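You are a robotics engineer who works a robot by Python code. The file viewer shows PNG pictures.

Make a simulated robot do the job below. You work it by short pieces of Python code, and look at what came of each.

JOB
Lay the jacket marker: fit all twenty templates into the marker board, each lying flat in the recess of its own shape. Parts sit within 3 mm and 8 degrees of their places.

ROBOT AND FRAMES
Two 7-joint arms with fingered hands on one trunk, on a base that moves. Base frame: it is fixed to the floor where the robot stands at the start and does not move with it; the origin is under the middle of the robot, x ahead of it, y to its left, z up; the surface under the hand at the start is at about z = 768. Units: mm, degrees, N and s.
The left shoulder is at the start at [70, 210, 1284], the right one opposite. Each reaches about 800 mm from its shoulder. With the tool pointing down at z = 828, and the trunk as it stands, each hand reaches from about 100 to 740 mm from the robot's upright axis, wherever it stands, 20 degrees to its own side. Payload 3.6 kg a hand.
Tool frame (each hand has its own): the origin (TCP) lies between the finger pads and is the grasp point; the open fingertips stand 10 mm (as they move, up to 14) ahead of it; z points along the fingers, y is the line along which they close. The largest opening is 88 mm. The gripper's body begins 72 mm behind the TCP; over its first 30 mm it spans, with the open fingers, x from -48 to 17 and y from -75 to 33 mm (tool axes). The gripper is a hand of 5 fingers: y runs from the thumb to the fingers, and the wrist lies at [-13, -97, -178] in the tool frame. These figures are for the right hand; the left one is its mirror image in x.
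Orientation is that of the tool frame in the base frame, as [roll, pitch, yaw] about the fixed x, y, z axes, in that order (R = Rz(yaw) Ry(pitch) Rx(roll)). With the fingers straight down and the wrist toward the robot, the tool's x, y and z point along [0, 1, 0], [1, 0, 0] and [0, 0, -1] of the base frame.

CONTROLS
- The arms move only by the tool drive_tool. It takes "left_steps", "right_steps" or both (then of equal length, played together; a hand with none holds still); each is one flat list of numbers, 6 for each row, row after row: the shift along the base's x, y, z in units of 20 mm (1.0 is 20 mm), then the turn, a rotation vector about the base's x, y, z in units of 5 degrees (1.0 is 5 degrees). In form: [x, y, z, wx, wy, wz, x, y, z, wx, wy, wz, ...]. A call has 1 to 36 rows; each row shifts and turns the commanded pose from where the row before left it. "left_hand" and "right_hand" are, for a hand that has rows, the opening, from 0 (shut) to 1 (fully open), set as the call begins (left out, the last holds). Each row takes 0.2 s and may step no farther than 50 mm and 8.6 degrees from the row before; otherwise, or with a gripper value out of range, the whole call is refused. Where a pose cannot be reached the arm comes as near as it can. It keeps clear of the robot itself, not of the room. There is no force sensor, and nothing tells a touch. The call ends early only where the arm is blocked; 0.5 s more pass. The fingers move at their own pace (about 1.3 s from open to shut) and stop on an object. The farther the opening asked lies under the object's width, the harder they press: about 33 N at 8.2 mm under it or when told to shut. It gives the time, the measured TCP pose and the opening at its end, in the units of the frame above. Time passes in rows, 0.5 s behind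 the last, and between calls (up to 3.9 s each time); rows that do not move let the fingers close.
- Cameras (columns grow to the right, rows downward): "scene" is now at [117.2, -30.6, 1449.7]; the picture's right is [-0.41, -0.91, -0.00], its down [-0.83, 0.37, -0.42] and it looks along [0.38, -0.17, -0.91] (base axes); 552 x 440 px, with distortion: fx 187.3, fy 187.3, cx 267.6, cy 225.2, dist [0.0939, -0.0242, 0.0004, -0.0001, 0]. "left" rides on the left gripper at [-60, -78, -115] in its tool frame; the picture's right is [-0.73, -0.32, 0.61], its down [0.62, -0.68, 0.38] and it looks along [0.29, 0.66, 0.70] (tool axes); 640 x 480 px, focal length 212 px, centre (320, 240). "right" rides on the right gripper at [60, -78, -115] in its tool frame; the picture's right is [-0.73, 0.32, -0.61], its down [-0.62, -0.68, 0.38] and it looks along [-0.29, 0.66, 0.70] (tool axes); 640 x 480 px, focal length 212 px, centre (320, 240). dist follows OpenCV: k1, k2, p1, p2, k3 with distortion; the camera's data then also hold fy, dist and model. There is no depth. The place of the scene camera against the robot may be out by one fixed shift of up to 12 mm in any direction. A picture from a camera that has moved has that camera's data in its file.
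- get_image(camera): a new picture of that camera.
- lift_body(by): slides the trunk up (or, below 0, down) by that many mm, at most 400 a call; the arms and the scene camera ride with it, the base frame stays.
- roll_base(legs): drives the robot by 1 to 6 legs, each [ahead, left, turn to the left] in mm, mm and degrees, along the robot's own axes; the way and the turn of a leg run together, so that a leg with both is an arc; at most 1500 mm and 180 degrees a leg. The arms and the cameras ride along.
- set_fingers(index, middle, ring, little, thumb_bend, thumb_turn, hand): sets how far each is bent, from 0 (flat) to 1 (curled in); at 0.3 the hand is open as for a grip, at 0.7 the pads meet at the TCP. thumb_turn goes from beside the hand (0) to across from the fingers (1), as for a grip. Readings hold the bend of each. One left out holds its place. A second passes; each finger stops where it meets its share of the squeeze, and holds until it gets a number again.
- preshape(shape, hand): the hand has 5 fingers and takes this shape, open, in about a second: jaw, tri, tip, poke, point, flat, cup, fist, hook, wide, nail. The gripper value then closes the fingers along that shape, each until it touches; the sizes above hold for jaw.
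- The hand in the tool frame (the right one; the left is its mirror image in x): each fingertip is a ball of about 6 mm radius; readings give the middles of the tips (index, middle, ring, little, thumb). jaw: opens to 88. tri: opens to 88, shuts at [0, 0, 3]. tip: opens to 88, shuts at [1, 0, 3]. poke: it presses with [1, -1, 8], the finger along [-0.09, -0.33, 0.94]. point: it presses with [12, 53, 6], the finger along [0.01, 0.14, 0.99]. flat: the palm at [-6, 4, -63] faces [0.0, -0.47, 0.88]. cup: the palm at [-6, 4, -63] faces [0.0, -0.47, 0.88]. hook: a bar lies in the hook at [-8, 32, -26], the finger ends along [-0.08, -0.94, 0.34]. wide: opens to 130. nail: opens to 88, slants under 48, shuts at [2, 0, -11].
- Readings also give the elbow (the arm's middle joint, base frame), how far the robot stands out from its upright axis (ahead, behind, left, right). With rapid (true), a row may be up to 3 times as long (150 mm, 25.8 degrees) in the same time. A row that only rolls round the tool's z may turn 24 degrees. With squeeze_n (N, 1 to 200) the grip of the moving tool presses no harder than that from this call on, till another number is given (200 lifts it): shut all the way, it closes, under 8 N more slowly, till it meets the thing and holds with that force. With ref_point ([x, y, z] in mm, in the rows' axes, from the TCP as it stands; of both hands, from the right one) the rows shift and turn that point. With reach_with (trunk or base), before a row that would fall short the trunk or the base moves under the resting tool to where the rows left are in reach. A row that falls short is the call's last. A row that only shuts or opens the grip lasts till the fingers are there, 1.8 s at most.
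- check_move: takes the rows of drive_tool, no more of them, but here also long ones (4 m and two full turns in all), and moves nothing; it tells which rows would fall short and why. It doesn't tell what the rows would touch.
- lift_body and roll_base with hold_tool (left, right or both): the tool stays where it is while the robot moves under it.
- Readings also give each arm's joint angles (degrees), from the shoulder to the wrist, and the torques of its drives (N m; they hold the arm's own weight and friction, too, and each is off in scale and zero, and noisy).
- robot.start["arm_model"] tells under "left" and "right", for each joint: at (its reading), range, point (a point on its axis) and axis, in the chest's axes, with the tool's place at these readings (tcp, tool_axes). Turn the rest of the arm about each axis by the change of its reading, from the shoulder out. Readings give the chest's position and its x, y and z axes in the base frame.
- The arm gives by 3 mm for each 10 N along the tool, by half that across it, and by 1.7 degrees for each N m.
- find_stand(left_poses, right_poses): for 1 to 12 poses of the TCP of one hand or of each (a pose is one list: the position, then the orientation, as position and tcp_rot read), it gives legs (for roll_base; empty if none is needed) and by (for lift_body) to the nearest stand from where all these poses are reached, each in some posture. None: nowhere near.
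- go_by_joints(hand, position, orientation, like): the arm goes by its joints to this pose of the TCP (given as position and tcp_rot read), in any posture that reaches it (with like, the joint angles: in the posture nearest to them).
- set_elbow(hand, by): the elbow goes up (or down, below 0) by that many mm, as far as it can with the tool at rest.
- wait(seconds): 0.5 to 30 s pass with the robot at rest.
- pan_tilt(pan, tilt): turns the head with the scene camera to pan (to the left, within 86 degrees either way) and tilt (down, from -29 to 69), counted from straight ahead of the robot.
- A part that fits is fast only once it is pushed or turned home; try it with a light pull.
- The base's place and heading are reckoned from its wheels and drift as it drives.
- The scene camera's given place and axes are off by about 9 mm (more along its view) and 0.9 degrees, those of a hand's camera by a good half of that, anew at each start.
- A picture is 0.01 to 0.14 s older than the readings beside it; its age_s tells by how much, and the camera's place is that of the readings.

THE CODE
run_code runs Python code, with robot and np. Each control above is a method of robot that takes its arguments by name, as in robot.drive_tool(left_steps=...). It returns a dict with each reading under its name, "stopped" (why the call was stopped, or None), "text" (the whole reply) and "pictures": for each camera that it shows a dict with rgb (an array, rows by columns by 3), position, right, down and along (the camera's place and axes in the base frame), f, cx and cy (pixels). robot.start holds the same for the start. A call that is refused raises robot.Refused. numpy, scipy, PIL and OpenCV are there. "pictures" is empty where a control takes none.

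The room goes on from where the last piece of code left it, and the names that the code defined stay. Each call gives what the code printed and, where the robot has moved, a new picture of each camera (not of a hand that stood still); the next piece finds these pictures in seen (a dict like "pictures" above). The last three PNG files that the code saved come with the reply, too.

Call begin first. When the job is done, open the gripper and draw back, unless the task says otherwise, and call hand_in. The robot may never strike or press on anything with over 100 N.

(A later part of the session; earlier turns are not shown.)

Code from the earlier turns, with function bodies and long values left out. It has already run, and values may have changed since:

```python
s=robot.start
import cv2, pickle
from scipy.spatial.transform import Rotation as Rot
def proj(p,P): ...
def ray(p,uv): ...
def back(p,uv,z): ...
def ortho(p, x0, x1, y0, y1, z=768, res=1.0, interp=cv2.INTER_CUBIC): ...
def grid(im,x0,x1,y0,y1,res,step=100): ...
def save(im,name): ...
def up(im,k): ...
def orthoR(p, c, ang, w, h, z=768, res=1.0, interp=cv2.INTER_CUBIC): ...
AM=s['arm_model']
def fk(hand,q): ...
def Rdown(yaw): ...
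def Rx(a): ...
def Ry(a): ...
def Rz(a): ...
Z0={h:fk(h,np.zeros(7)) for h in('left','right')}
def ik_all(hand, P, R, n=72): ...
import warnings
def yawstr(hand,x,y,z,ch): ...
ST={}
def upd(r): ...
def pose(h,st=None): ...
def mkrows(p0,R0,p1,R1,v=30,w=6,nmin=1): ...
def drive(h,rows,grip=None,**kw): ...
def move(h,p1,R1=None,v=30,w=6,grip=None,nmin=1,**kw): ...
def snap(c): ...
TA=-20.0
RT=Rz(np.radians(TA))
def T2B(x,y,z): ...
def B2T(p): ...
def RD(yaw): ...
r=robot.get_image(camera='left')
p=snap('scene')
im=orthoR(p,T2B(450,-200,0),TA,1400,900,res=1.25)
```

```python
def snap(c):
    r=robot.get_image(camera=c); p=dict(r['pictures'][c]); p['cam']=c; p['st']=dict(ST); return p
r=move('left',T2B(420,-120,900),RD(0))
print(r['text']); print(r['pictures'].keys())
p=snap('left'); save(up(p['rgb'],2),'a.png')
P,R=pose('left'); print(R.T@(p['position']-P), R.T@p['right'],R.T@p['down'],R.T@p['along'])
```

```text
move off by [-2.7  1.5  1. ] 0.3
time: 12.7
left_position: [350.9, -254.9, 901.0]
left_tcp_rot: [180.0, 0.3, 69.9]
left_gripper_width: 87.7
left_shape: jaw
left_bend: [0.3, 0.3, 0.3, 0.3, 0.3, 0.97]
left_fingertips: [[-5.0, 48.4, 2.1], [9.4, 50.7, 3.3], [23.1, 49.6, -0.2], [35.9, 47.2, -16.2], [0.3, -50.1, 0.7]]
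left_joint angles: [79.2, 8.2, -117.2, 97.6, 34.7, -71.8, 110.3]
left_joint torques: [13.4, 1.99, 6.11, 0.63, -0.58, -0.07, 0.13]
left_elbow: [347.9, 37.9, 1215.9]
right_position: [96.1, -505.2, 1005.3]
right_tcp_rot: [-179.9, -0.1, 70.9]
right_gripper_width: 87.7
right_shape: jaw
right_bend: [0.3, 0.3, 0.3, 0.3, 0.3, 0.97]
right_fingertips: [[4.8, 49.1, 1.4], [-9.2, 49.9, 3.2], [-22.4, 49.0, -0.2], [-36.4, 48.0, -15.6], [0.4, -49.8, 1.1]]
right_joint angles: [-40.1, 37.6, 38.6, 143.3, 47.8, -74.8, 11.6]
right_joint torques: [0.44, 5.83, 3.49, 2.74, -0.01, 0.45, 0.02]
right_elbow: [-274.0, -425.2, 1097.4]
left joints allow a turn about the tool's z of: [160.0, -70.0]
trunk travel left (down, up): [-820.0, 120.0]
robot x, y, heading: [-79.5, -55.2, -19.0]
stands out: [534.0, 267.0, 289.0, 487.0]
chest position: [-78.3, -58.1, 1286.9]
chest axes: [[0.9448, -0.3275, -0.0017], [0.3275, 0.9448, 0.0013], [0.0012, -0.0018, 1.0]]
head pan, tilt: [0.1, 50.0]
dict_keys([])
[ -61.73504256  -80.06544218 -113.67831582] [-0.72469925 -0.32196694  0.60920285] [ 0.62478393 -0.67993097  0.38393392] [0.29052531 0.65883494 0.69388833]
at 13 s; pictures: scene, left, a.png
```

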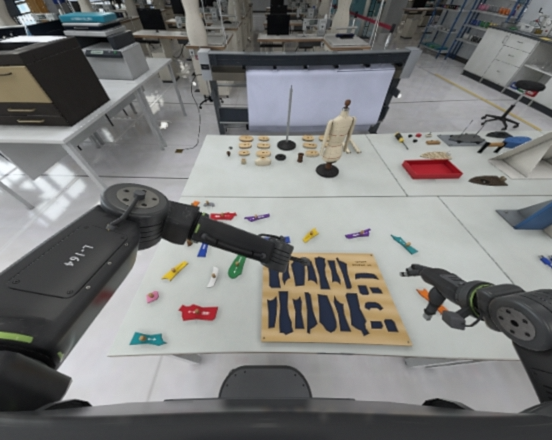

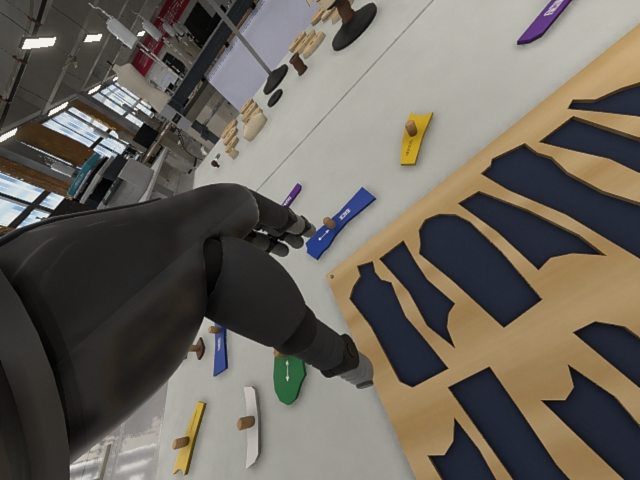

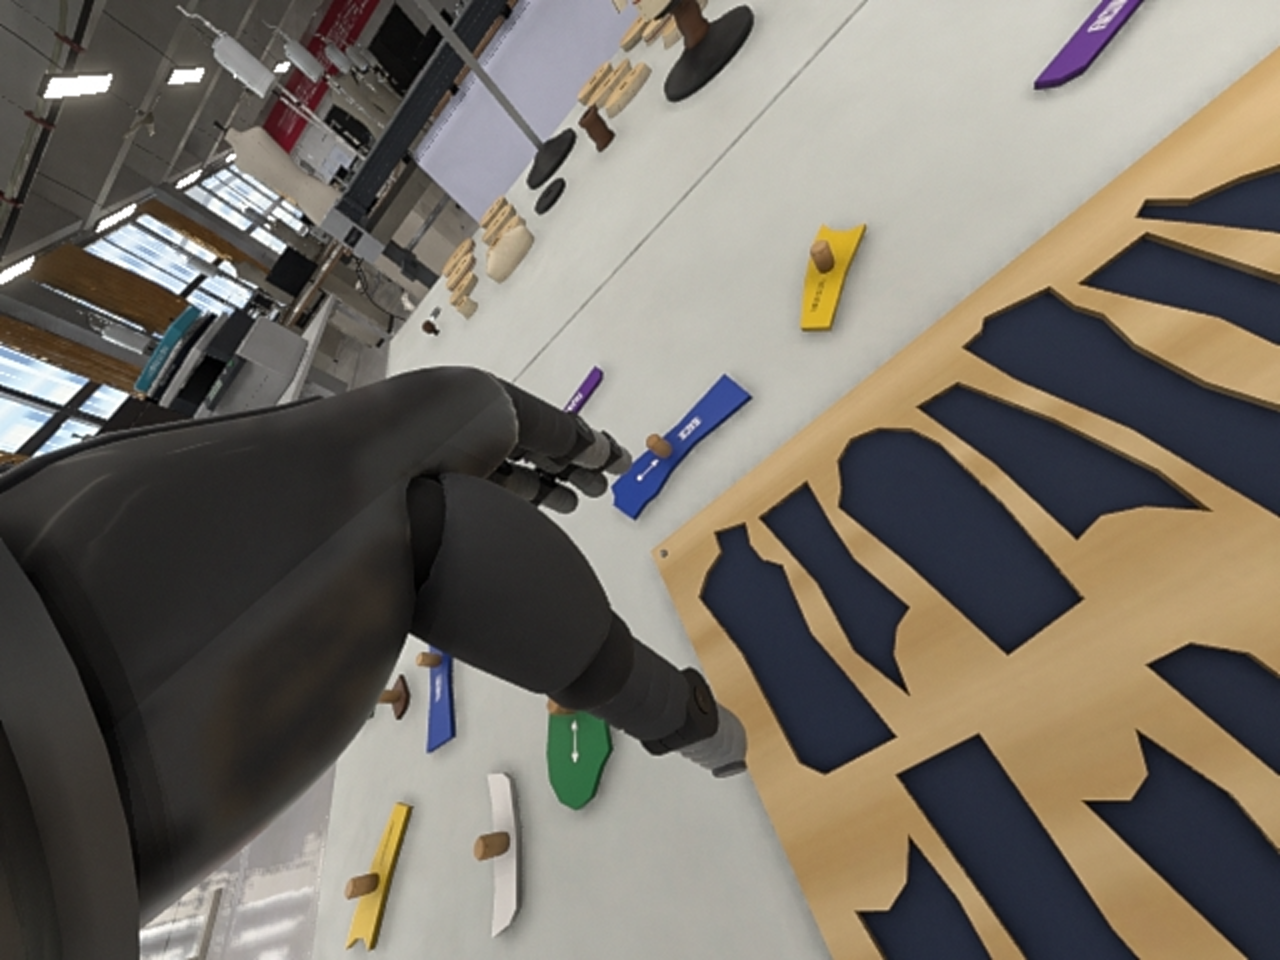

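```python
for i in range(5):
    upd(robot.wait(seconds=0.5)); p=snap('left'); P,R=pose('left')
    print(P,ST['left_tcp_rot'],p['position'],(R.T@(p['position']-P)).round(2),(R.T@p['along']).round(4),ST['left_joint angles'],ST['chest position'])
print(R.T@(s['pictures']['left']['position']-P) if 0 else '')
P0,R0=pose('left',s); print(R0.T@(s['pictures']['left']['position']-P0))
for i in range(4):
    r=drive('left',[[0,0,0,0,0,0]]*2); p=snap('left'); P,R=pose('left')
    print(P,ST['left_tcp_rot'],p['position'],(R.T@(p['position']-P)).round(2),(R.T@p['along']).round(4),ST['left_joint angles'],ST['chest position'])
```

```text
[ 350.7 -254.8  901. ] [180.0, 0.3, 69.9] [ 254.5 -284.8 1015. ] [ -61.83  -80.03 -113.68] [0.2905 0.6585 0.6942] [79.2, 8.2, -117.2, 97.6, 34.7, -71.8, 110.3] [-78.3, -58.2, 1286.9]
[ 350.6 -254.8  901. ] [180.0, 0.3, 69.9] [ 254.5 -284.8 1015. ] [ -61.79  -79.94 -113.68] [0.2905 0.6585 0.6943] [79.2, 8.2, -117.2, 97.6, 34.7, -71.8, 110.3] [-78.3, -58.1, 1286.9]
[ 350.6 -254.8  901. ] [180.0, 0.3, 69.9] [ 254.5 -284.8 1015. ] [ -61.79  -79.94 -113.68] [0.2905 0.6585 0.6942] [79.2, 8.2, -117.2, 97.6, 34.7, -71.8, 110.3] [-78.3, -58.1, 1286.9]
[ 350.6 -254.8  901. ] [180.0, 0.3, 69.9] [ 254.5 -284.8 1015. ] [ -61.79  -79.94 -113.68] [0.2904 0.6586 0.6942] [79.2, 8.2, -117.2, 97.6, 34.7, -71.8, 110.3] [-78.3, -58.1, 1286.9]
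[ 350.6 -254.8  901. ] [180.0, 0.3, 69.9] [ 254.5 -284.8 1015. ] [ -61.79  -79.94 -113.68] [0.2904 0.6586 0.6943] [79.2, 8.2, -117.2, 97.6, 34.7, -71.8, 110.3] [-78.3, -58.1, 1286.9]

[ -57.70624962  -77.5        -112.90212024]
[ 350.6 -254.8  901. ] [180.0, 0.3, 69.9] [ 254.5 -284.8 1015. ] [ -61.79  -79.94 -113.68] [0.2904 0.6586 0.6943] [79.2, 8.2, -117.2, 97.6, 34.7, -71.8, 110.3] [-78.3, -58.1, 1286.9]
[ 350.6 -254.8  901. ] [180.0, 0.3, 69.9] [ 254.5 -284.8 1015. ] [ -61.79  -79.94 -113.68] [0.2904 0.6586 0.6942] [79.2, 8.2, -117.2, 97.6, 34.7, -71.8, 110.3] [-78.3, -58.1, 1286.9]
[ 350.6 -254.8  901. ] [180.0, 0.3, 69.9] [ 254.5 -284.8 1015. ] [ -61.79  -79.94 -113.68] [0.2904 0.6586 0.6943] [79.2, 8.2, -117.2, 97.6, 34.7, -71.8, 110.3] [-78.3, -58.1, 1286.9]
[ 350.6 -254.8  901. ] [180.0, 0.3, 69.9] [ 254.5 -284.8 1015. ] [ -61.79  -79.94 -113.68] [0.2904 0.6586 0.6943] [79.2, 8.2, -117.2, 97.6, 34.7, -71.8, 110.3] [-78.3, -58.1, 1286.9]
at 17 s; pictures: scene
```

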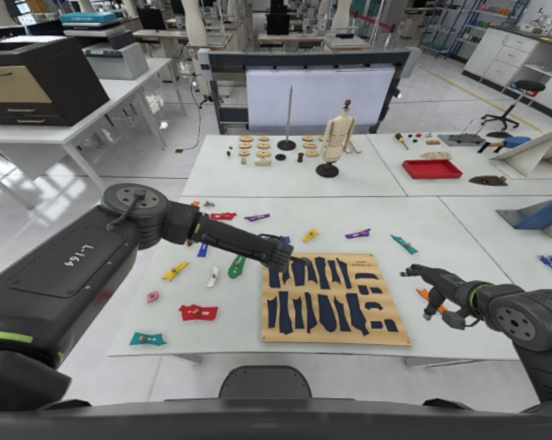

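```python
CMD={h:pose(h) for h in('left','right')}
def resync(h): CMD[h]=pose(h)
def chk(h,p1,R1,v=30,w=6):
    rows=mkrows(*CMD[h],p1,R1,v,w)
    if len(rows)>36: rows=mkrows(*CMD[h],p1,R1,v*3,w*3)
    return robot.check_move(**{h+'_steps':[float(x) for row in rows for x in row]})
def move(h,p1,R1=None,v=30,w=6,grip=None,nmin=1,tail=0,**kw):
    p0,R0=CMD[h]; R1=R0 if R1 is None else R1; p1=np.array(p1,float)
    r=drive(h,mkrows(p0,R0,p1,R1,v,w,nmin)+[[0]*6]*tail,grip,**kw)
    CMD[h]=(p1,R1)
    p,R=pose(h); e=np.linalg.norm(p-p1); ea=np.degrees(Rot.from_matrix(R@R1.T).magnitude())
    if e>6 or ea>2 or r.get('stopped'):
        print('move off by',(p-p1).round(1),round(ea,1),'-> resync'); resync(h); r['bad']=True
    return r
r=chk('right',T2B(330,-620,1000),RD(0)); print(r)
r=chk('left',T2B(400,-330,900),RD(-60)); print(r)
r=chk('left',T2B(300,-200,900),RD(90)); print(r)
```

```text
{'stopped': None, 'text': 'every row is in reach\nright fingertips at the last pose, as now bent (base frame): [[146.0, -706.0, 998.0], [142.0, -719.0, 997.0], [137.0, -733.0, 1000.0], [131.0, -744.0, 1016.0], [51.0, -677.0, 999.0]]', 'every row is in reach': '', 'right fingertips at the last pose, as now bent (base frame)': [[146.0, -706.0, 998.0], [142.0, -719.0, 997.0], [137.0, -733.0, 1000.0], [131.0, -744.0, 1016.0], [51.0, -677.0, 999.0]], 'pictures': {}}
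{'stopped': None, 'text': 'every row is in reach\nleft fingertips at the last pose, as now bent (base frame): [[269.0, -496.0, 897.0], [283.0, -495.0, 896.0], [297.0, -492.0, 899.0], [309.0, -488.0, 915.0], [256.0, -398.0, 898.0]]', 'every row is in reach': '', 'left fingertips at the last pose, as now bent (base frame)': [[269.0, -496.0, 897.0], [283.0, -495.0, 896.0], [297.0, -492.0, 899.0], [309.0, -488.0, 915.0], [256.0, -398.0, 898.0]], 'pictures': {}}
{'stopped': None, 'text': 'left hand would fall short: row 10, 11, 12, 13, 14, 15, 16 (row 10: joint 2, 6 at its end (1 is at the shoulder); short by 10.0 mm and 6.0 degrees; no clear posture reaches the last pose from here; it does with the base 0.0 mm ahead and -100.0 to the left; it does with the tool turned by [-14.0, 5.0, 0.0] degrees about the base axes; with reach_with the robot looks for a place from which the rows are in reach)\nleft fingertips at the last pose, as now bent (base frame): [[237.0, -246.0, 897.0], [224.0, -240.0, 896.0], [211.0, -236.0, 899.0], [198.0, -233.0, 915.0], [199.0, -337.0, 898.0]]', 'left hand would fall short': 'row 10, 11, 12, 13, 14, 15, 16 (row 10: joint 2, 6 at its end (1 is at the shoulder); short by 10.0 mm and 6.0 degrees; no clear posture reaches the last pose from here; it does with the base 0.0 mm ahead and -100.0 to the left; it does with the tool turned by [-14.0, 5.0, 0.0] degrees about the base axes; with reach_with the robot looks for a place from which the rows are in reach)', 'left fingertips at the last pose, as now bent (base frame)': [[237.0, -246.0, 897.0], [224.0, -240.0, 896.0], [211.0, -236.0, 899.0], [198.0, -233.0, 915.0], [199.0, -337.0, 898.0]], 'pictures': {}}
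at 17 s; pictures: scene
```

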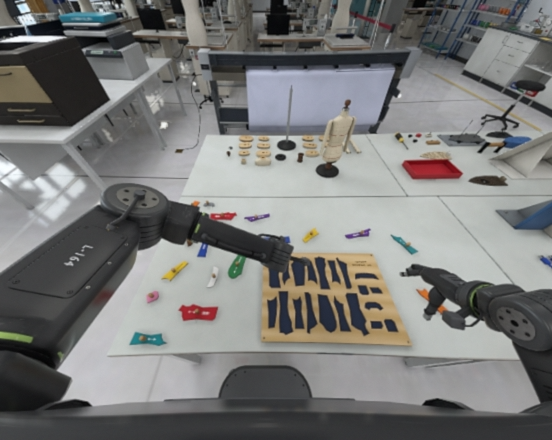

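```python
move('right',T2B(330,-640,1000),RD(0))
def ok(h,p,R): return 'every row is in reach' in chk(h,p,R)['text']
def RDT(yaw,tx=0,ty=0):  # tilt about table x / y axes
    return RT@Rx(np.radians(tx))@Ry(np.radians(ty))@RT.T@RD(yaw)
def shot(h):
    p=snap(h); p['cmd']=(CMD[h][0].copy(),CMD[h][1].copy()); return p
CAL={'left':[],'right':[]}
L=[(420,-120,960,0,0,0),(400,-220,940,-20,0,0),(400,-300,900,-45,0,0),(330,-300,880,-60,0,0),(300,-200,900,-60,0,0),(300,-120,900,-30,0,0),
   (300,-80,860,-80,0,0),(380,-100,880,-110,0,0),(330,-150,950,-90,15,0),(400,-220,1000,-30,0,20),(440,-280,960,-20,0,25),(430,-200,880,0,-15,15),(450,-120,860,20,0,0),(350,-150,850,0,0,0),(380,-250,850,-30,0,0)]
for x,y,z,yaw,tx,ty in L:
    P,R=T2B(x,y,z),RDT(yaw,tx,ty)
    if not ok('left',P,R): print('skip',x,y,z,yaw,tx,ty); continue
    r=move('left',P,R,tail=3); p=shot('left'); CAL['left'].append(p)
    Pm,Rm=pose('left'); print((x,y,z,yaw),(Pm-P).round(1),np.degrees(Rot.from_matrix(Rm@R.T).as_rotvec()).round(2),(R.T@(p['position']-P)).round(1),ST['chest position'])
def montage(ims,nc,k=0.5):
    ims=[cv2.resize(i,None,fx=k,fy=k,interpolation=cv2.INTER_AREA) if k!=1 else i for i in ims]
    while len(ims)%nc: ims.append(np.zeros_like(ims[0]))
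    return np.vstack([np.hstack(ims[i:i+nc]) for i in range(0,len(ims),nc)])
save(montage([p['rgb'] for p in CAL['left']],4),'a.png')
```

```text
(420, -120, 960, 0) [ 0.8 -0.6  0.6] [ 0.28 -0.1  -0.2 ] [ -61.5  -77.7 -113.1] [-77.6, -58.6, 1282.1]
(400, -220, 940, -20) [-0.1  1.6  1.5] [0.14 0.01 0.2 ] [ -59.9  -77.5 -114.8] [-78.8, -60.7, 1283.7]
(400, -300, 900, -45) [2.  0.  1.6] [-0.09 -0.04  0.2 ] [ -58.2  -77.4 -115.8] [-79.0, -61.1, 1283.2]
(330, -300, 880, -60) [1.2 1.4 2.2] [-0.06 -0.21  0.1 ] [ -57.8  -79.9 -114.4] [-79.1, -61.2, 1283.2]
(300, -200, 900, -60) [2.  1.2 1.9] [0.  0.  0.2] [ -56.9  -79.3 -113.5] [-79.1, -60.3, 1283.3]
(300, -120, 900, -30) [ 2.  -0.3 -1. ] [ 0.14 -0.01  0.2 ] [ -59.4  -76.5 -113.4] [-78.6, -60.1, 1285.1]
(300, -80, 860, -80) [ 3.4  0.8 -0.4] [ 0.05 -0.31  0.2 ] [ -56.9  -78.8 -114. ] [-78.1, -59.1, 1282.9]
(380, -100, 880, -110) [ 2.2 -0.4 -0.8] [ 0.02 -0.28 -0.1 ] [ -57.7  -77.7 -112.8] [-77.8, -59.4, 1282.9]
(330, -150, 950, -90) [ 2.5 -1.1  0.4] [-0.2  -0.25  0.2 ] [ -56.7  -78.2 -111.3] [-76.1, -59.7, 1281.6]
(400, -220, 1000, -30) [ 2.8  0.  -0.2] [0.33 0.23 0.21] [ -57.9  -74.5 -114.3] [-78.0, -60.3, 1285.9]
(440, -280, 960, -20) [ 3.7 -3.2 -2.8] [0.08 0.24 0.02] [ -59.3  -73.1 -113.5] [-77.2, -60.7, 1284.1]
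(430, -200, 880, 0) [ 3.9 -3.1 -0.6] [ 0.19  0.24 -0.18] [ -60.9  -70.2 -115.1] [-77.4, -60.3, 1283.8]
(450, -120, 860, 20) [ 4.5 -0.7  0.1] [ 0.3 -0.1  0.1] [ -62.7  -73.5 -113. ] [-78.9, -60.8, 1285.1]
(350, -150, 850, 0) [ 3.7 -2.8 -1.7] [ 0.44 -0.27 -0.1 ] [ -61.9  -75.  -112.9] [-79.0, -60.8, 1285.1]
(380, -250, 850, -30) [ 2.9 -1.7  0.4] [ 0.06 -0.08 -0.1 ] [ -59.2  -75.2 -113.9] [-79.1, -60.9, 1285.3]
at 47 s; pictures: scene, right, left, a.png
```

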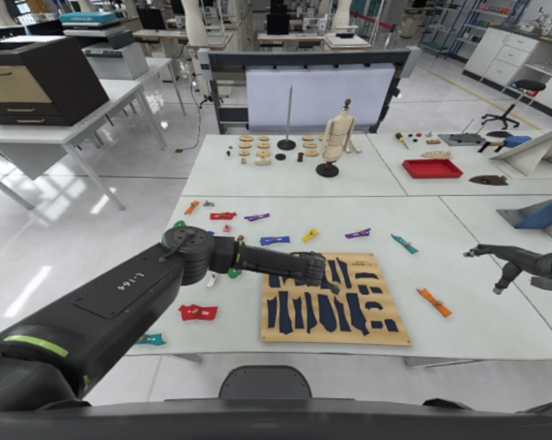

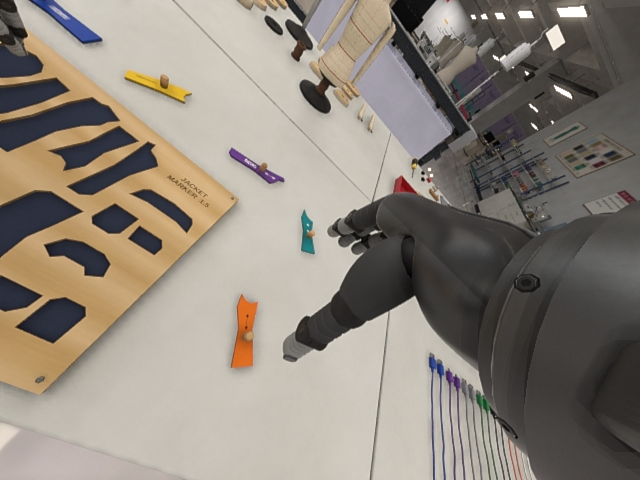

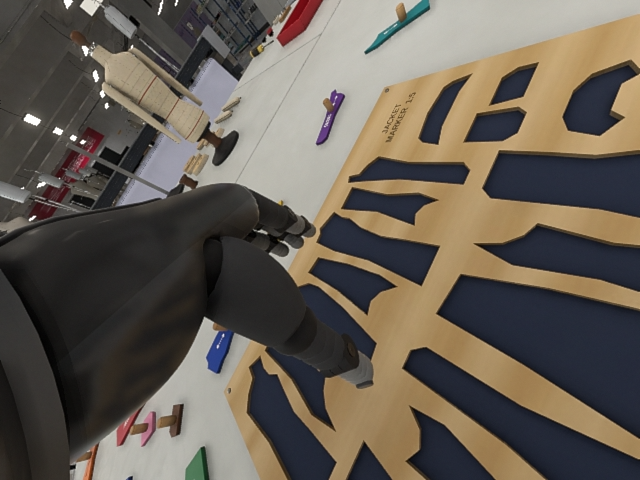

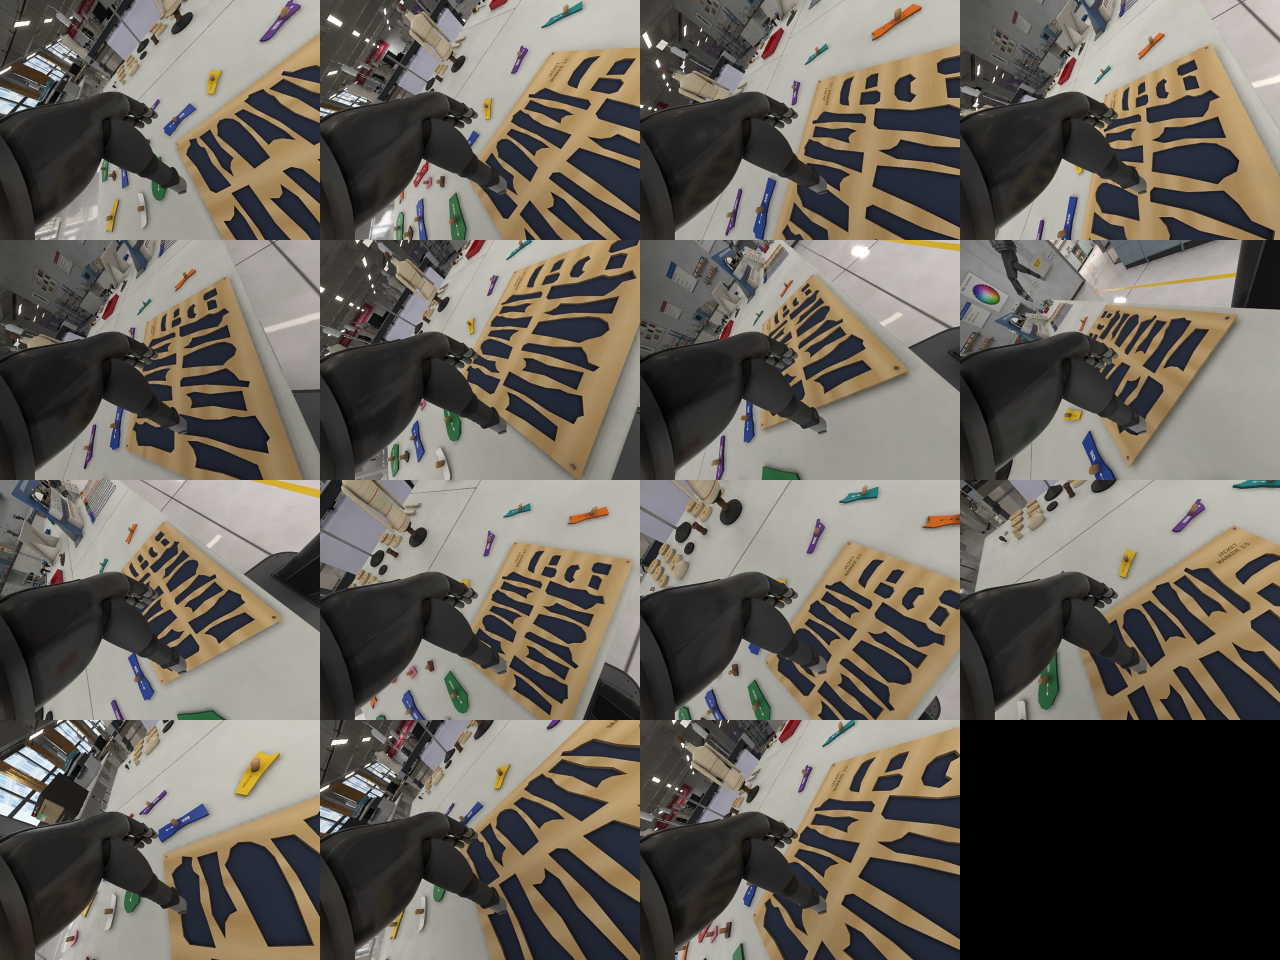

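```python
def runlist(h,L):
    for x,y,z,yaw,tx,ty in L:
        P,R=T2B(x,y,z),RDT(yaw,tx,ty)
        if not ok(h,P,R): print('skip',x,y,z,yaw,tx,ty); continue
        r=move(h,P,R,tail=3); p=shot(h); CAL[h].append(p)
        Pm,Rm=pose(h); print((x,y,z,yaw),(Pm-P).round(1),np.degrees(Rot.from_matrix(Rm@R.T).as_rotvec()).round(2),(R.T@(p['position']-P)).round(1))
runlist('left',[(450,-60,920,0,0,0),(520,50,920,0,0,0),(560,150,930,0,0,0),(540,300,930,-10,0,0),(450,350,920,-30,0,0),(350,350,900,-40,0,0),(300,250,900,-50,0,0),(400,150,900,-50,0,0),(330,200,980,-10,0,0)])
print()
runlist('right',[(420,-650,930,0,0,0),(520,-600,900,10,0,0),(500,-500,900,30,0,0),(420,-500,900,10,0,0),(350,-500,900,30,0,0),(300,-500,870,60,0,0),(300,-400,900,60,0,0),(380,-350,950,30,0,20),(330,-300,880,30,0,0),(380,-250,860,45,0,0),(420,-350,860,-10,0,0),(440,-400,900,0,15,15),(400,-450,880,100,0,0),(330,-400,950,90,-15,0),(330,-520,860,-20,0,0),(400,-650,880,-40,0,0),(330,-640,1000,0,0,0)])
save(montage([p['rgb'] for p in CAL['left'][15:]],3,0.66),'a.png')
save(montage([p['rgb'] for p in CAL['right']],4),'b.png')
pickle.dump(CAL,open('cal.pkl','wb'))
```

```text
(450, -60, 920, 0) [ 1.5  0.4 -1.5] [ 0.09 -0.03  0.1 ] [ -60.4  -76.3 -111.7]
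(520, 50, 920, 0) [ 2.7  0.1 -1.3] [ 0.09 -0.03  0.1 ] [ -57.7  -76.  -112.9]
(560, 150, 930, 0) [ 3.5 -1.  -0.8] [ 0.09 -0.03  0.1 ] [ -60.1  -73.7 -112.6]
(540, 300, 930, -10) [ 1.2  1.2 -0.4] [ 0.16 -0.32  0.1 ] [ -58.3  -76.5 -114.2]
(450, 350, 920, -30) [ 1.1  2.1 -2. ] [-0.09 -0.21 -0.  ] [ -57.4  -78.7 -112.6]
(350, 350, 900, -40) [ 2.3 -0.2  0.9] [ 0.14 -0.04  0.4 ] [ -57.5  -76.4 -112.8]
(300, 250, 900, -50) [ 3.6 -2.3  2.6] [ 0.2  -0.25  0.3 ] [ -57.7  -73.3 -115.5]
(400, 150, 900, -50) [ 3.3 -0.3 -1.3] [ 0.26 -0.12  0.3 ] [ -57.2  -75.3 -113.4]
(330, 200, 980, -10) [ 2.5 -1.4 -1. ] [ 0.31 -0.06  0.2 ] [ -61.1  -75.6 -112.4]

(420, -650, 930, 0) [0.3 3.7 0.4] [-0.12  0.26  0.2 ] [  63.2  -76.9 -114.8]
(520, -600, 900, 10) [ 1.9  3.3 -2.4] [ 0.1  -0.02 -0.1 ] [  62.   -78.4 -113.6]
(500, -500, 900, 30) [1.8 2.  1.7] [-0.2  -0.03  0.1 ] [  60.6  -76.2 -115.4]
(420, -500, 900, 10) [2.2 2.3 2.2] [ 0.06 -0.21 -0.1 ] [  61.5  -76.8 -117.4]
(350, -500, 900, 30) [0.2 0.4 0.7] [-0.26 -0.25  0.1 ] [  60.3  -79.2 -114.6]
(300, -500, 870, 60) [-1.8 -0.   1. ] [ 0.05 -0.22  0.1 ] [  60.1  -81.  -115. ]
(300, -400, 900, 60) [-0.7  1.4 -0.6] [-0.09 -0.21  0.  ] [  62.5  -76.4 -114. ]
(380, -350, 950, 30) [-0.1  1.5 -1.9] [-0.13 -0.11 -0.2 ] [  61.2  -78.3 -113.4]
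(330, -300, 880, 30) [-0.9  0.4 -1.2] [-0.21  0.06  0.2 ] [  59.   -78.2 -114.4]
(380, -250, 860, 45) [-1.3  1.8 -0.1] [ 0.04 -0.09 -0.1 ] [  61.7  -77.8 -114.6]
(420, -350, 860, -10) [ 0.   3.  -0.7] [ 0.1   0.17 -0.1 ] [  62.1  -78.5 -115.1]
(440, -400, 900, 0) [-0.8  0.3 -0.3] [-0.06  0.13 -0.07] [  58.3  -79.  -116.1]
(400, -450, 880, 100) [-0.5  0.4 -2.8] [ 0.41  0.03 -0.1 ] [  60.   -78.5 -113.7]
(330, -400, 950, 90) [ 1.4 -2.8 -2.1] [ 0.22  0.03 -0.  ] [  57.7  -79.6 -112.4]
(330, -520, 860, -20) [-1.3  0.5 -1.1] [-0.06 -0.08  0.  ] [  58.5  -79.2 -114.7]
(400, -650, 880, -40) [ 1.7  1.5 -0.2] [0.26 0.15 0.  ] [  61.4  -76.9 -115.4]
(330, -640, 1000, 0) [ 1.1  2.2 -1.3] [0.13 0.06 0.  ] [  60.1  -76.9 -114.3]
at 100 s; pictures: scene, left, a.png, b.png
```

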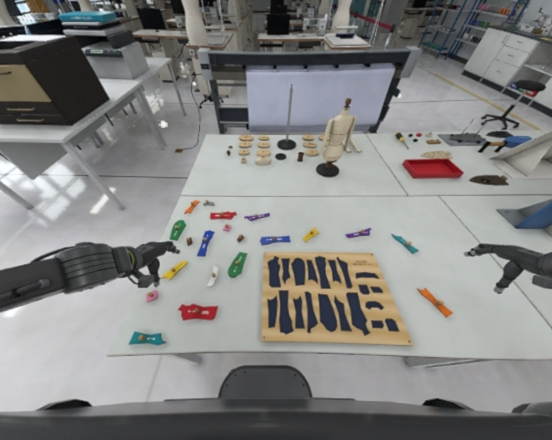

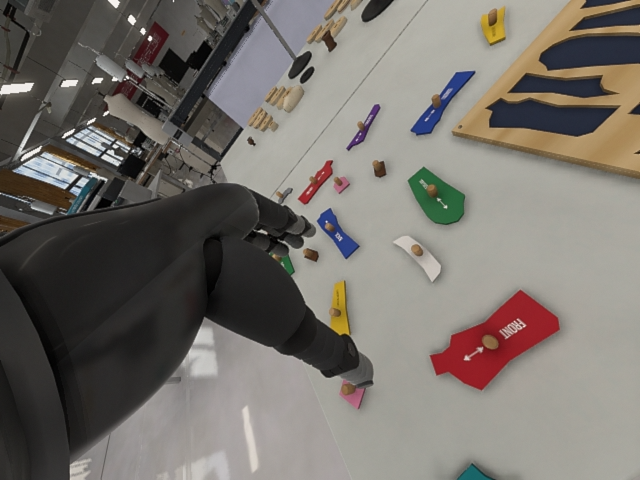

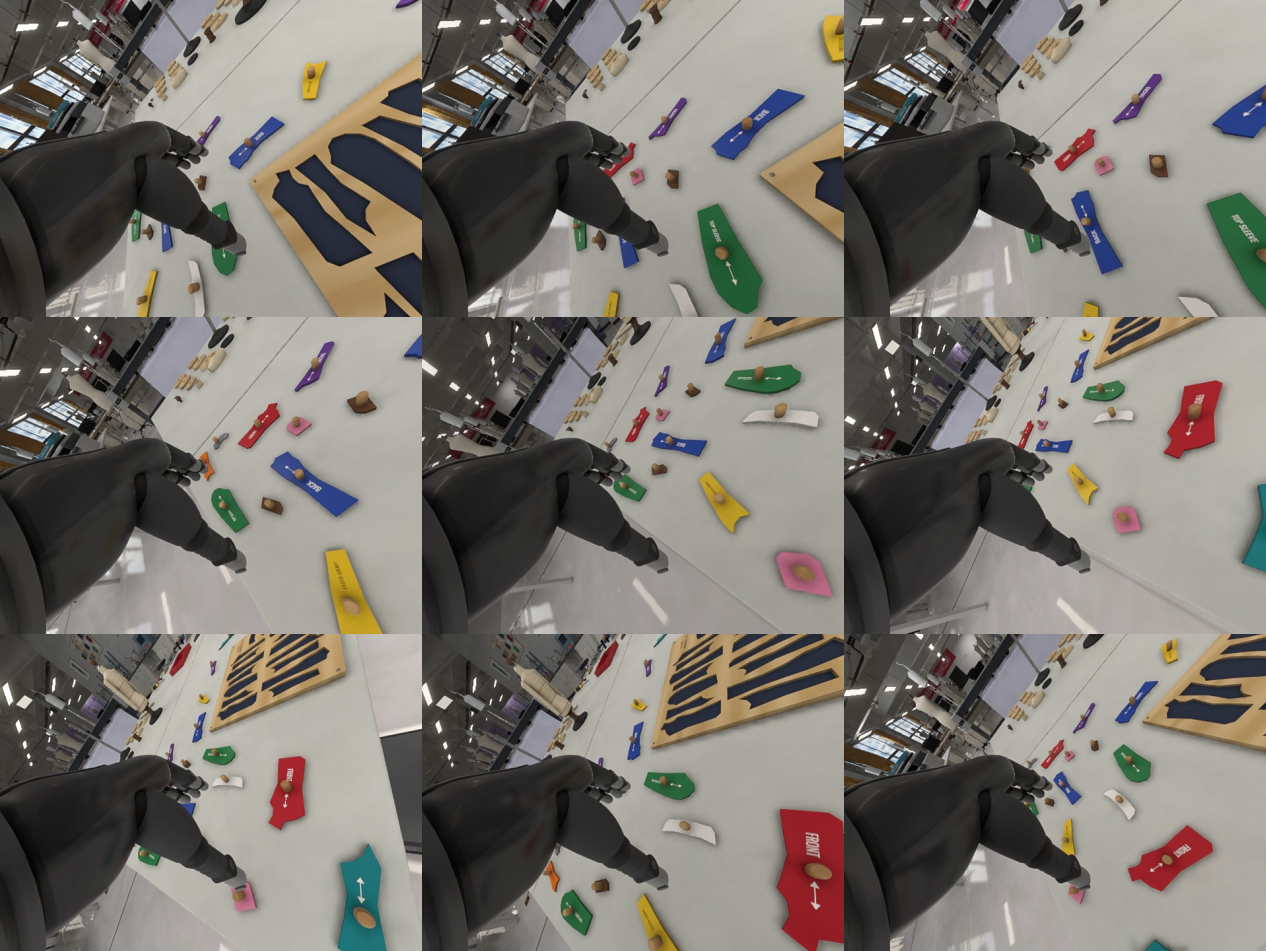

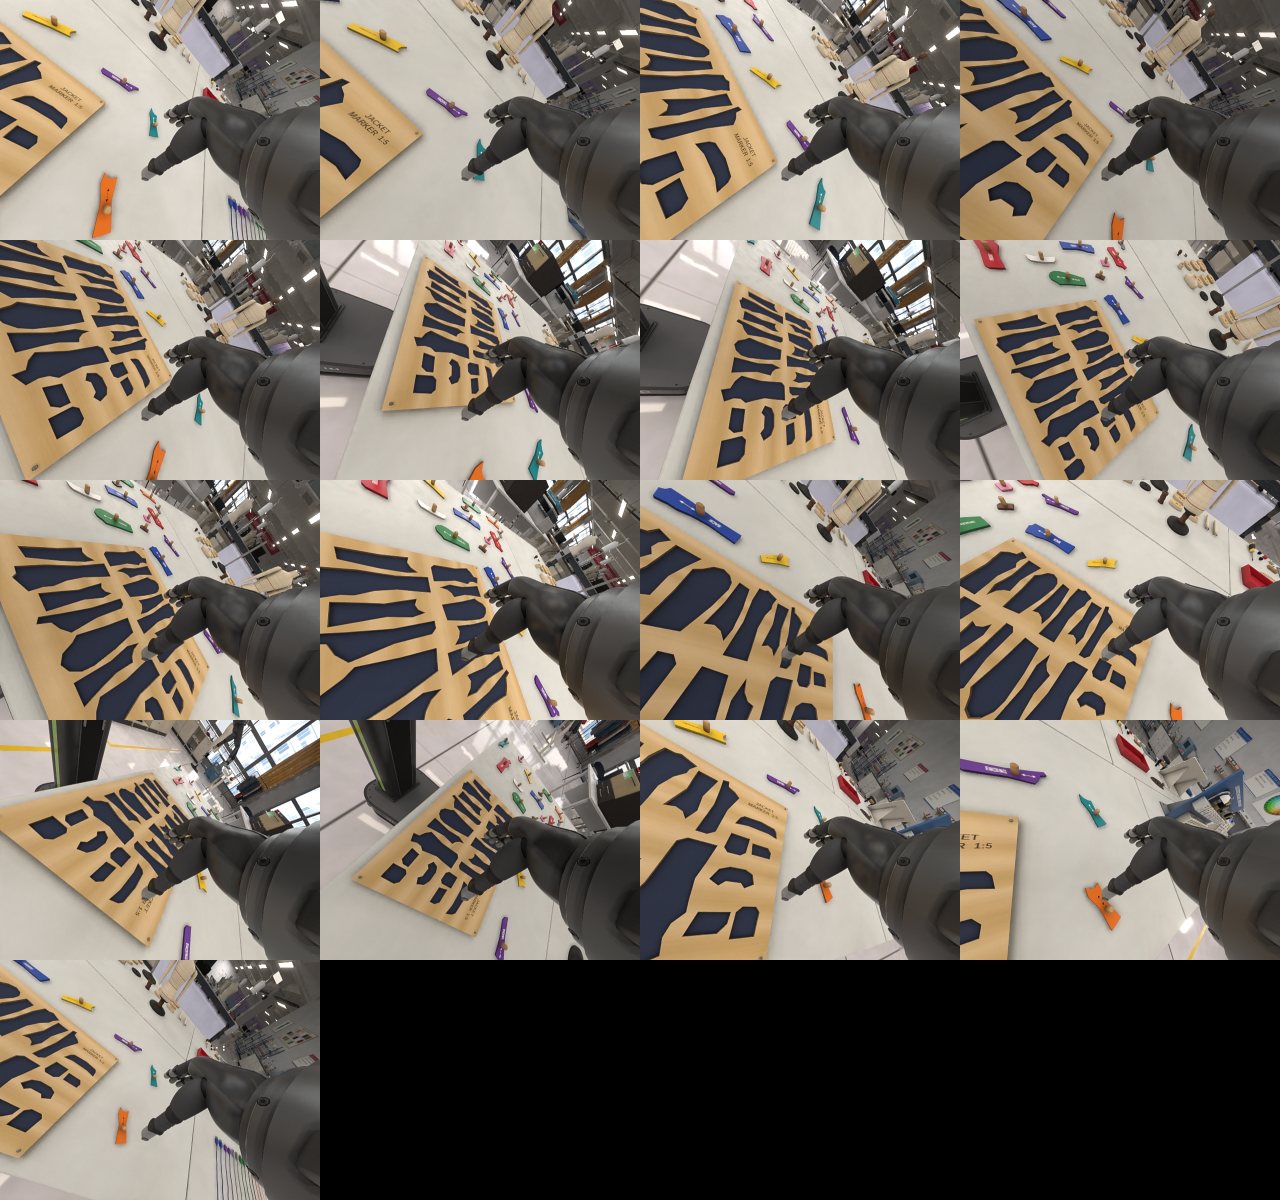

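```python
def camT(p):
    Rc=RT.T@np.stack([p['right'],p['down'],p['along']],1); U,_,V=np.linalg.svd(Rc)
    return U@V, RT.T@p['position']
FOC={'left':211.8,'right':211.8}; PP={'left':np.array([319.5,239.5]),'right':np.array([319.5,239.5])}
def prj(cam,P,h):
    d=(np.asarray(P,float)-cam[1])@cam[0]
    z=np.where(d[...,2]>1,d[...,2],np.nan)
    return PP[h]+FOC[h]*d[...,:2]/z[...,None]
def bck(cam,uv,z,h):
    uv=np.asarray(uv,float); a=(uv-PP[h])/FOC[h]; d=np.concatenate([a,np.ones(a.shape[:-1]+(1,))],-1)@cam[0].T
    return cam[1]+d*((z-cam[1][2])/d[...,2])[...,None]
def topv(img,cam,h,x0,x1,y0,y1,z,res,interp=cv2.INTER_CUBIC):
    X,Y=np.meshgrid(x1-np.arange(int((x1-x0)/res))*res,y1-np.arange(int((y1-y0)/res))*res,indexing='ij')
    uv=np.nan_to_num(prj(cam,np.stack([X,Y,np.full_like(X,z)],-1),h),nan=-99).astype(np.float32)
    return cv2.remap(img,uv[...,0],uv[...,1],interp)
HM={}
for h in CAL:
    A=np.stack([p['rgb'].astype(float).mean(2) for p in CAL[h]])
    lo=np.percentile(A,85,0); sd=np.percentile(A,90,0)-np.percentile(A,10,0)
    m=((lo<90)&(sd<60))|((sd<35)&(lo<150))
    m=cv2.morphologyEx(m.astype(np.uint8),cv2.MORPH_OPEN,np.ones((3,3)))
    n,lab=cv2.connectedComponents(m); k=lab[300,100 if h=='left' else 540]; m=(lab==k).astype(np.uint8)
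    m=cv2.morphologyEx(m,cv2.MORPH_CLOSE,np.ones((9,9)))
    HM[h]=cv2.dilate(m,np.ones((9,9)))
ims=[]
for h in CAL:
    im=CAL[h][3]['rgb'].copy(); im[HM[h]>0,0]=200; ims.append(im)
save(np.hstack(ims),'a.png')
BB=(180,540,-560,-40)
ims=[topv(p['rgb'],camT(p),p['cam'],*BB,776,0.8) for p in [CAL['left'][9],CAL['left'][10],CAL['right'][7],CAL['right'][4]]]
save(montage(ims,2,1),'b.png')
```

```text
at 100 s; pictures: a.png, b.png
```

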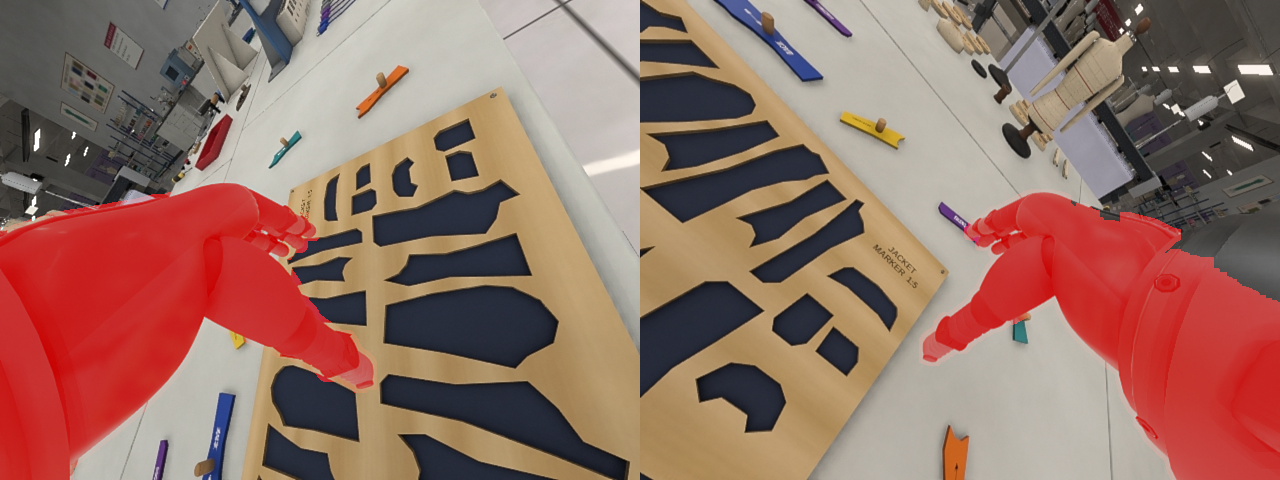

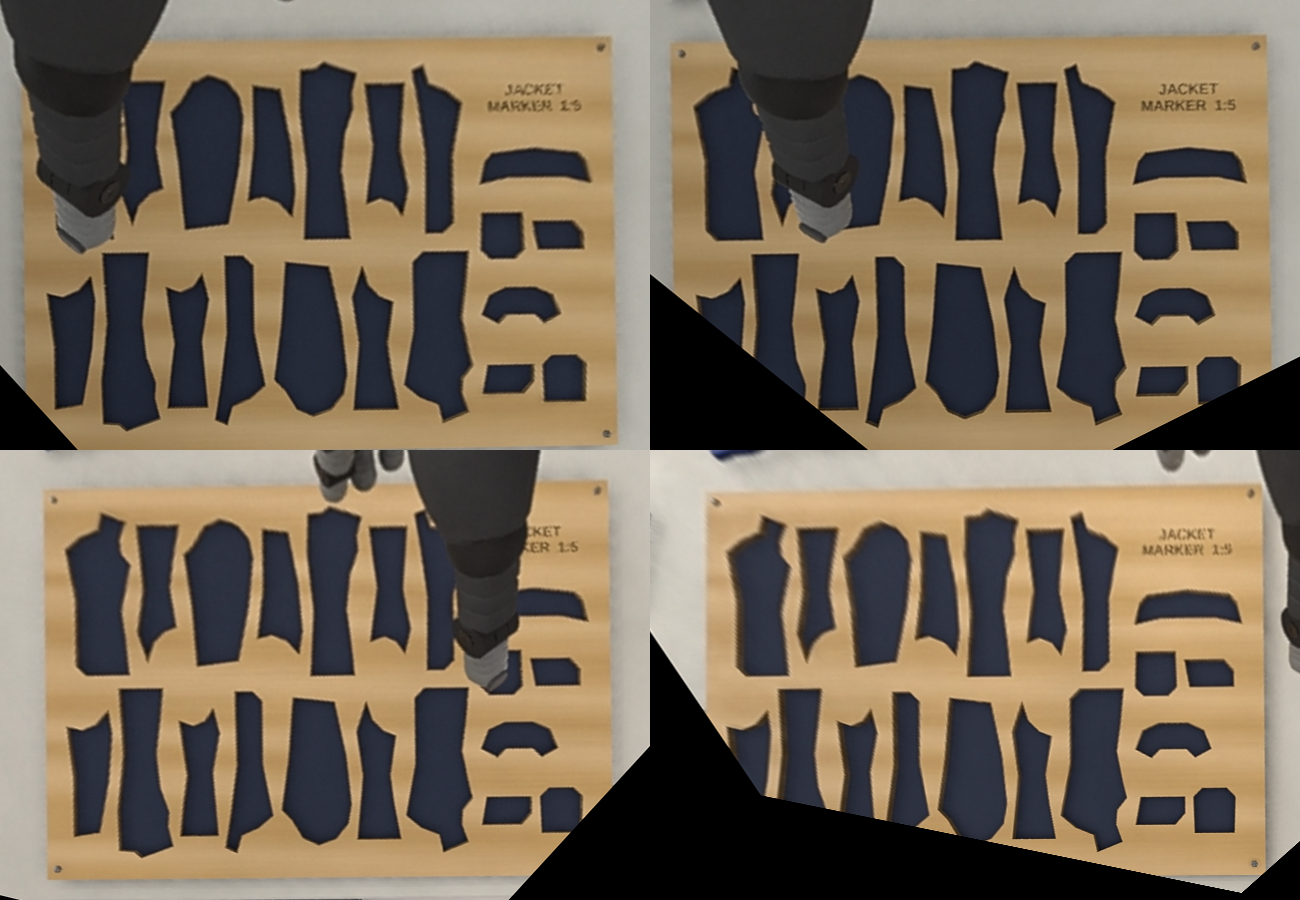

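```python
HM['right'][200:,560:]=1
ALL=CAL['left']+CAL['right']
res=0.4
def feat(im): return im[...,0].astype(np.float32)/255
def tv(p,cam=None,res=res):
    cam=cam or camT(p); h=p['cam']
    im=topv(p['rgb'],cam,h,*BB,776,res)
    valid=np.zeros((480,640),np.uint8); valid[3:-3,3:-3]=1; valid[HM[h]>0]=0
    m=topv(valid,cam,h,*BB,776,res,cv2.INTER_NEAREST)
    return im,m
ref,mref=tv(CAL['right'][7])
acc=np.zeros(ref.shape,float);wsum=np.zeros(ref.shape[:2])
refi,refm=ref,mref
for it,lst in enumerate([[CAL['right'][7],CAL['right'][4],CAL['left'][9],CAL['left'][10]]]):
    for p in lst:
        im,m=tv(p); H=np.eye(3,dtype=np.float32)
        for sc,bl in((0.25,9),(0.5,5)):
            S=np.diag([sc,sc,1]).astype(np.float32)
            a=cv2.resize(feat(refi),None,fx=sc,fy=sc,interpolation=cv2.INTER_AREA);b=cv2.resize(feat(im),None,fx=sc,fy=sc,interpolation=cv2.INTER_AREA)
            mm=cv2.resize(cv2.erode(m&refm,np.ones((61,61))),None,fx=sc,fy=sc,interpolation=cv2.INTER_NEAREST)
            cc,Hs=cv2.findTransformECC(a,b,(S@H@np.linalg.inv(S)).astype(np.float32),cv2.MOTION_HOMOGRAPHY,(3,200,1e-6),mm,bl); H=(np.linalg.inv(S)@Hs@S).astype(np.float32)
        print(cc)
        w=cv2.warpPerspective(im,H,ref.shape[1::-1],flags=cv2.INTER_CUBIC|cv2.WARP_INVERSE_MAP); wm=cv2.warpPerspective(m,H,ref.shape[1::-1],flags=cv2.INTER_NEAREST|cv2.WARP_INVERSE_MAP)
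        acc+=w*wm[...,None]; wsum+=wm
fus=(acc/np.maximum(wsum,1e-6)[...,None]).astype(np.uint8)
dark=(fus[...,0]<115).astype(np.uint8)&(wsum>0)
cs,_=cv2.findContours(dark,cv2.RETR_EXTERNAL,cv2.CHAIN_APPROX_NONE)
cs=[c for c in cs if 2500<cv2.contourArea(c)<60000 and c[:,0,1].min()>60]
print(len(cs))
im=fus.copy(); PO=[]
for c in cs:
    a=cv2.approxPolyDP(c,2.0,True)[:,0]; PO.append(np.stack([BB[1]-a[:,1]*res,BB[3]-a[:,0]*res],1))
def key(P):
    c=P.mean(0); return (2,-round(c[0]/20),-c[1]) if c[1]<-425 else ((0,0,-c[1]) if c[0]>350 else (1,0,-c[1]))
PO.sort(key=key)
for i,P in enumerate(PO):
    a=np.stack([(BB[3]-P[:,1])/res,(BB[1]-P[:,0])/res],1).astype(int)
    for j,q in enumerate(a): cv2.circle(im,tuple(map(int,q)),3,(255,0,0),-1)
    cv2.putText(im,f'{i}:{len(P)}',tuple(map(int,a.mean(0)-[20,0])),0,0.6,(255,255,255),1)
save(im,'a.png')
```

```text
0.9999999794591237
0.9959663611809707
0.9926320789663652
0.995499307616269
20
at 100 s; pictures: a.png
```

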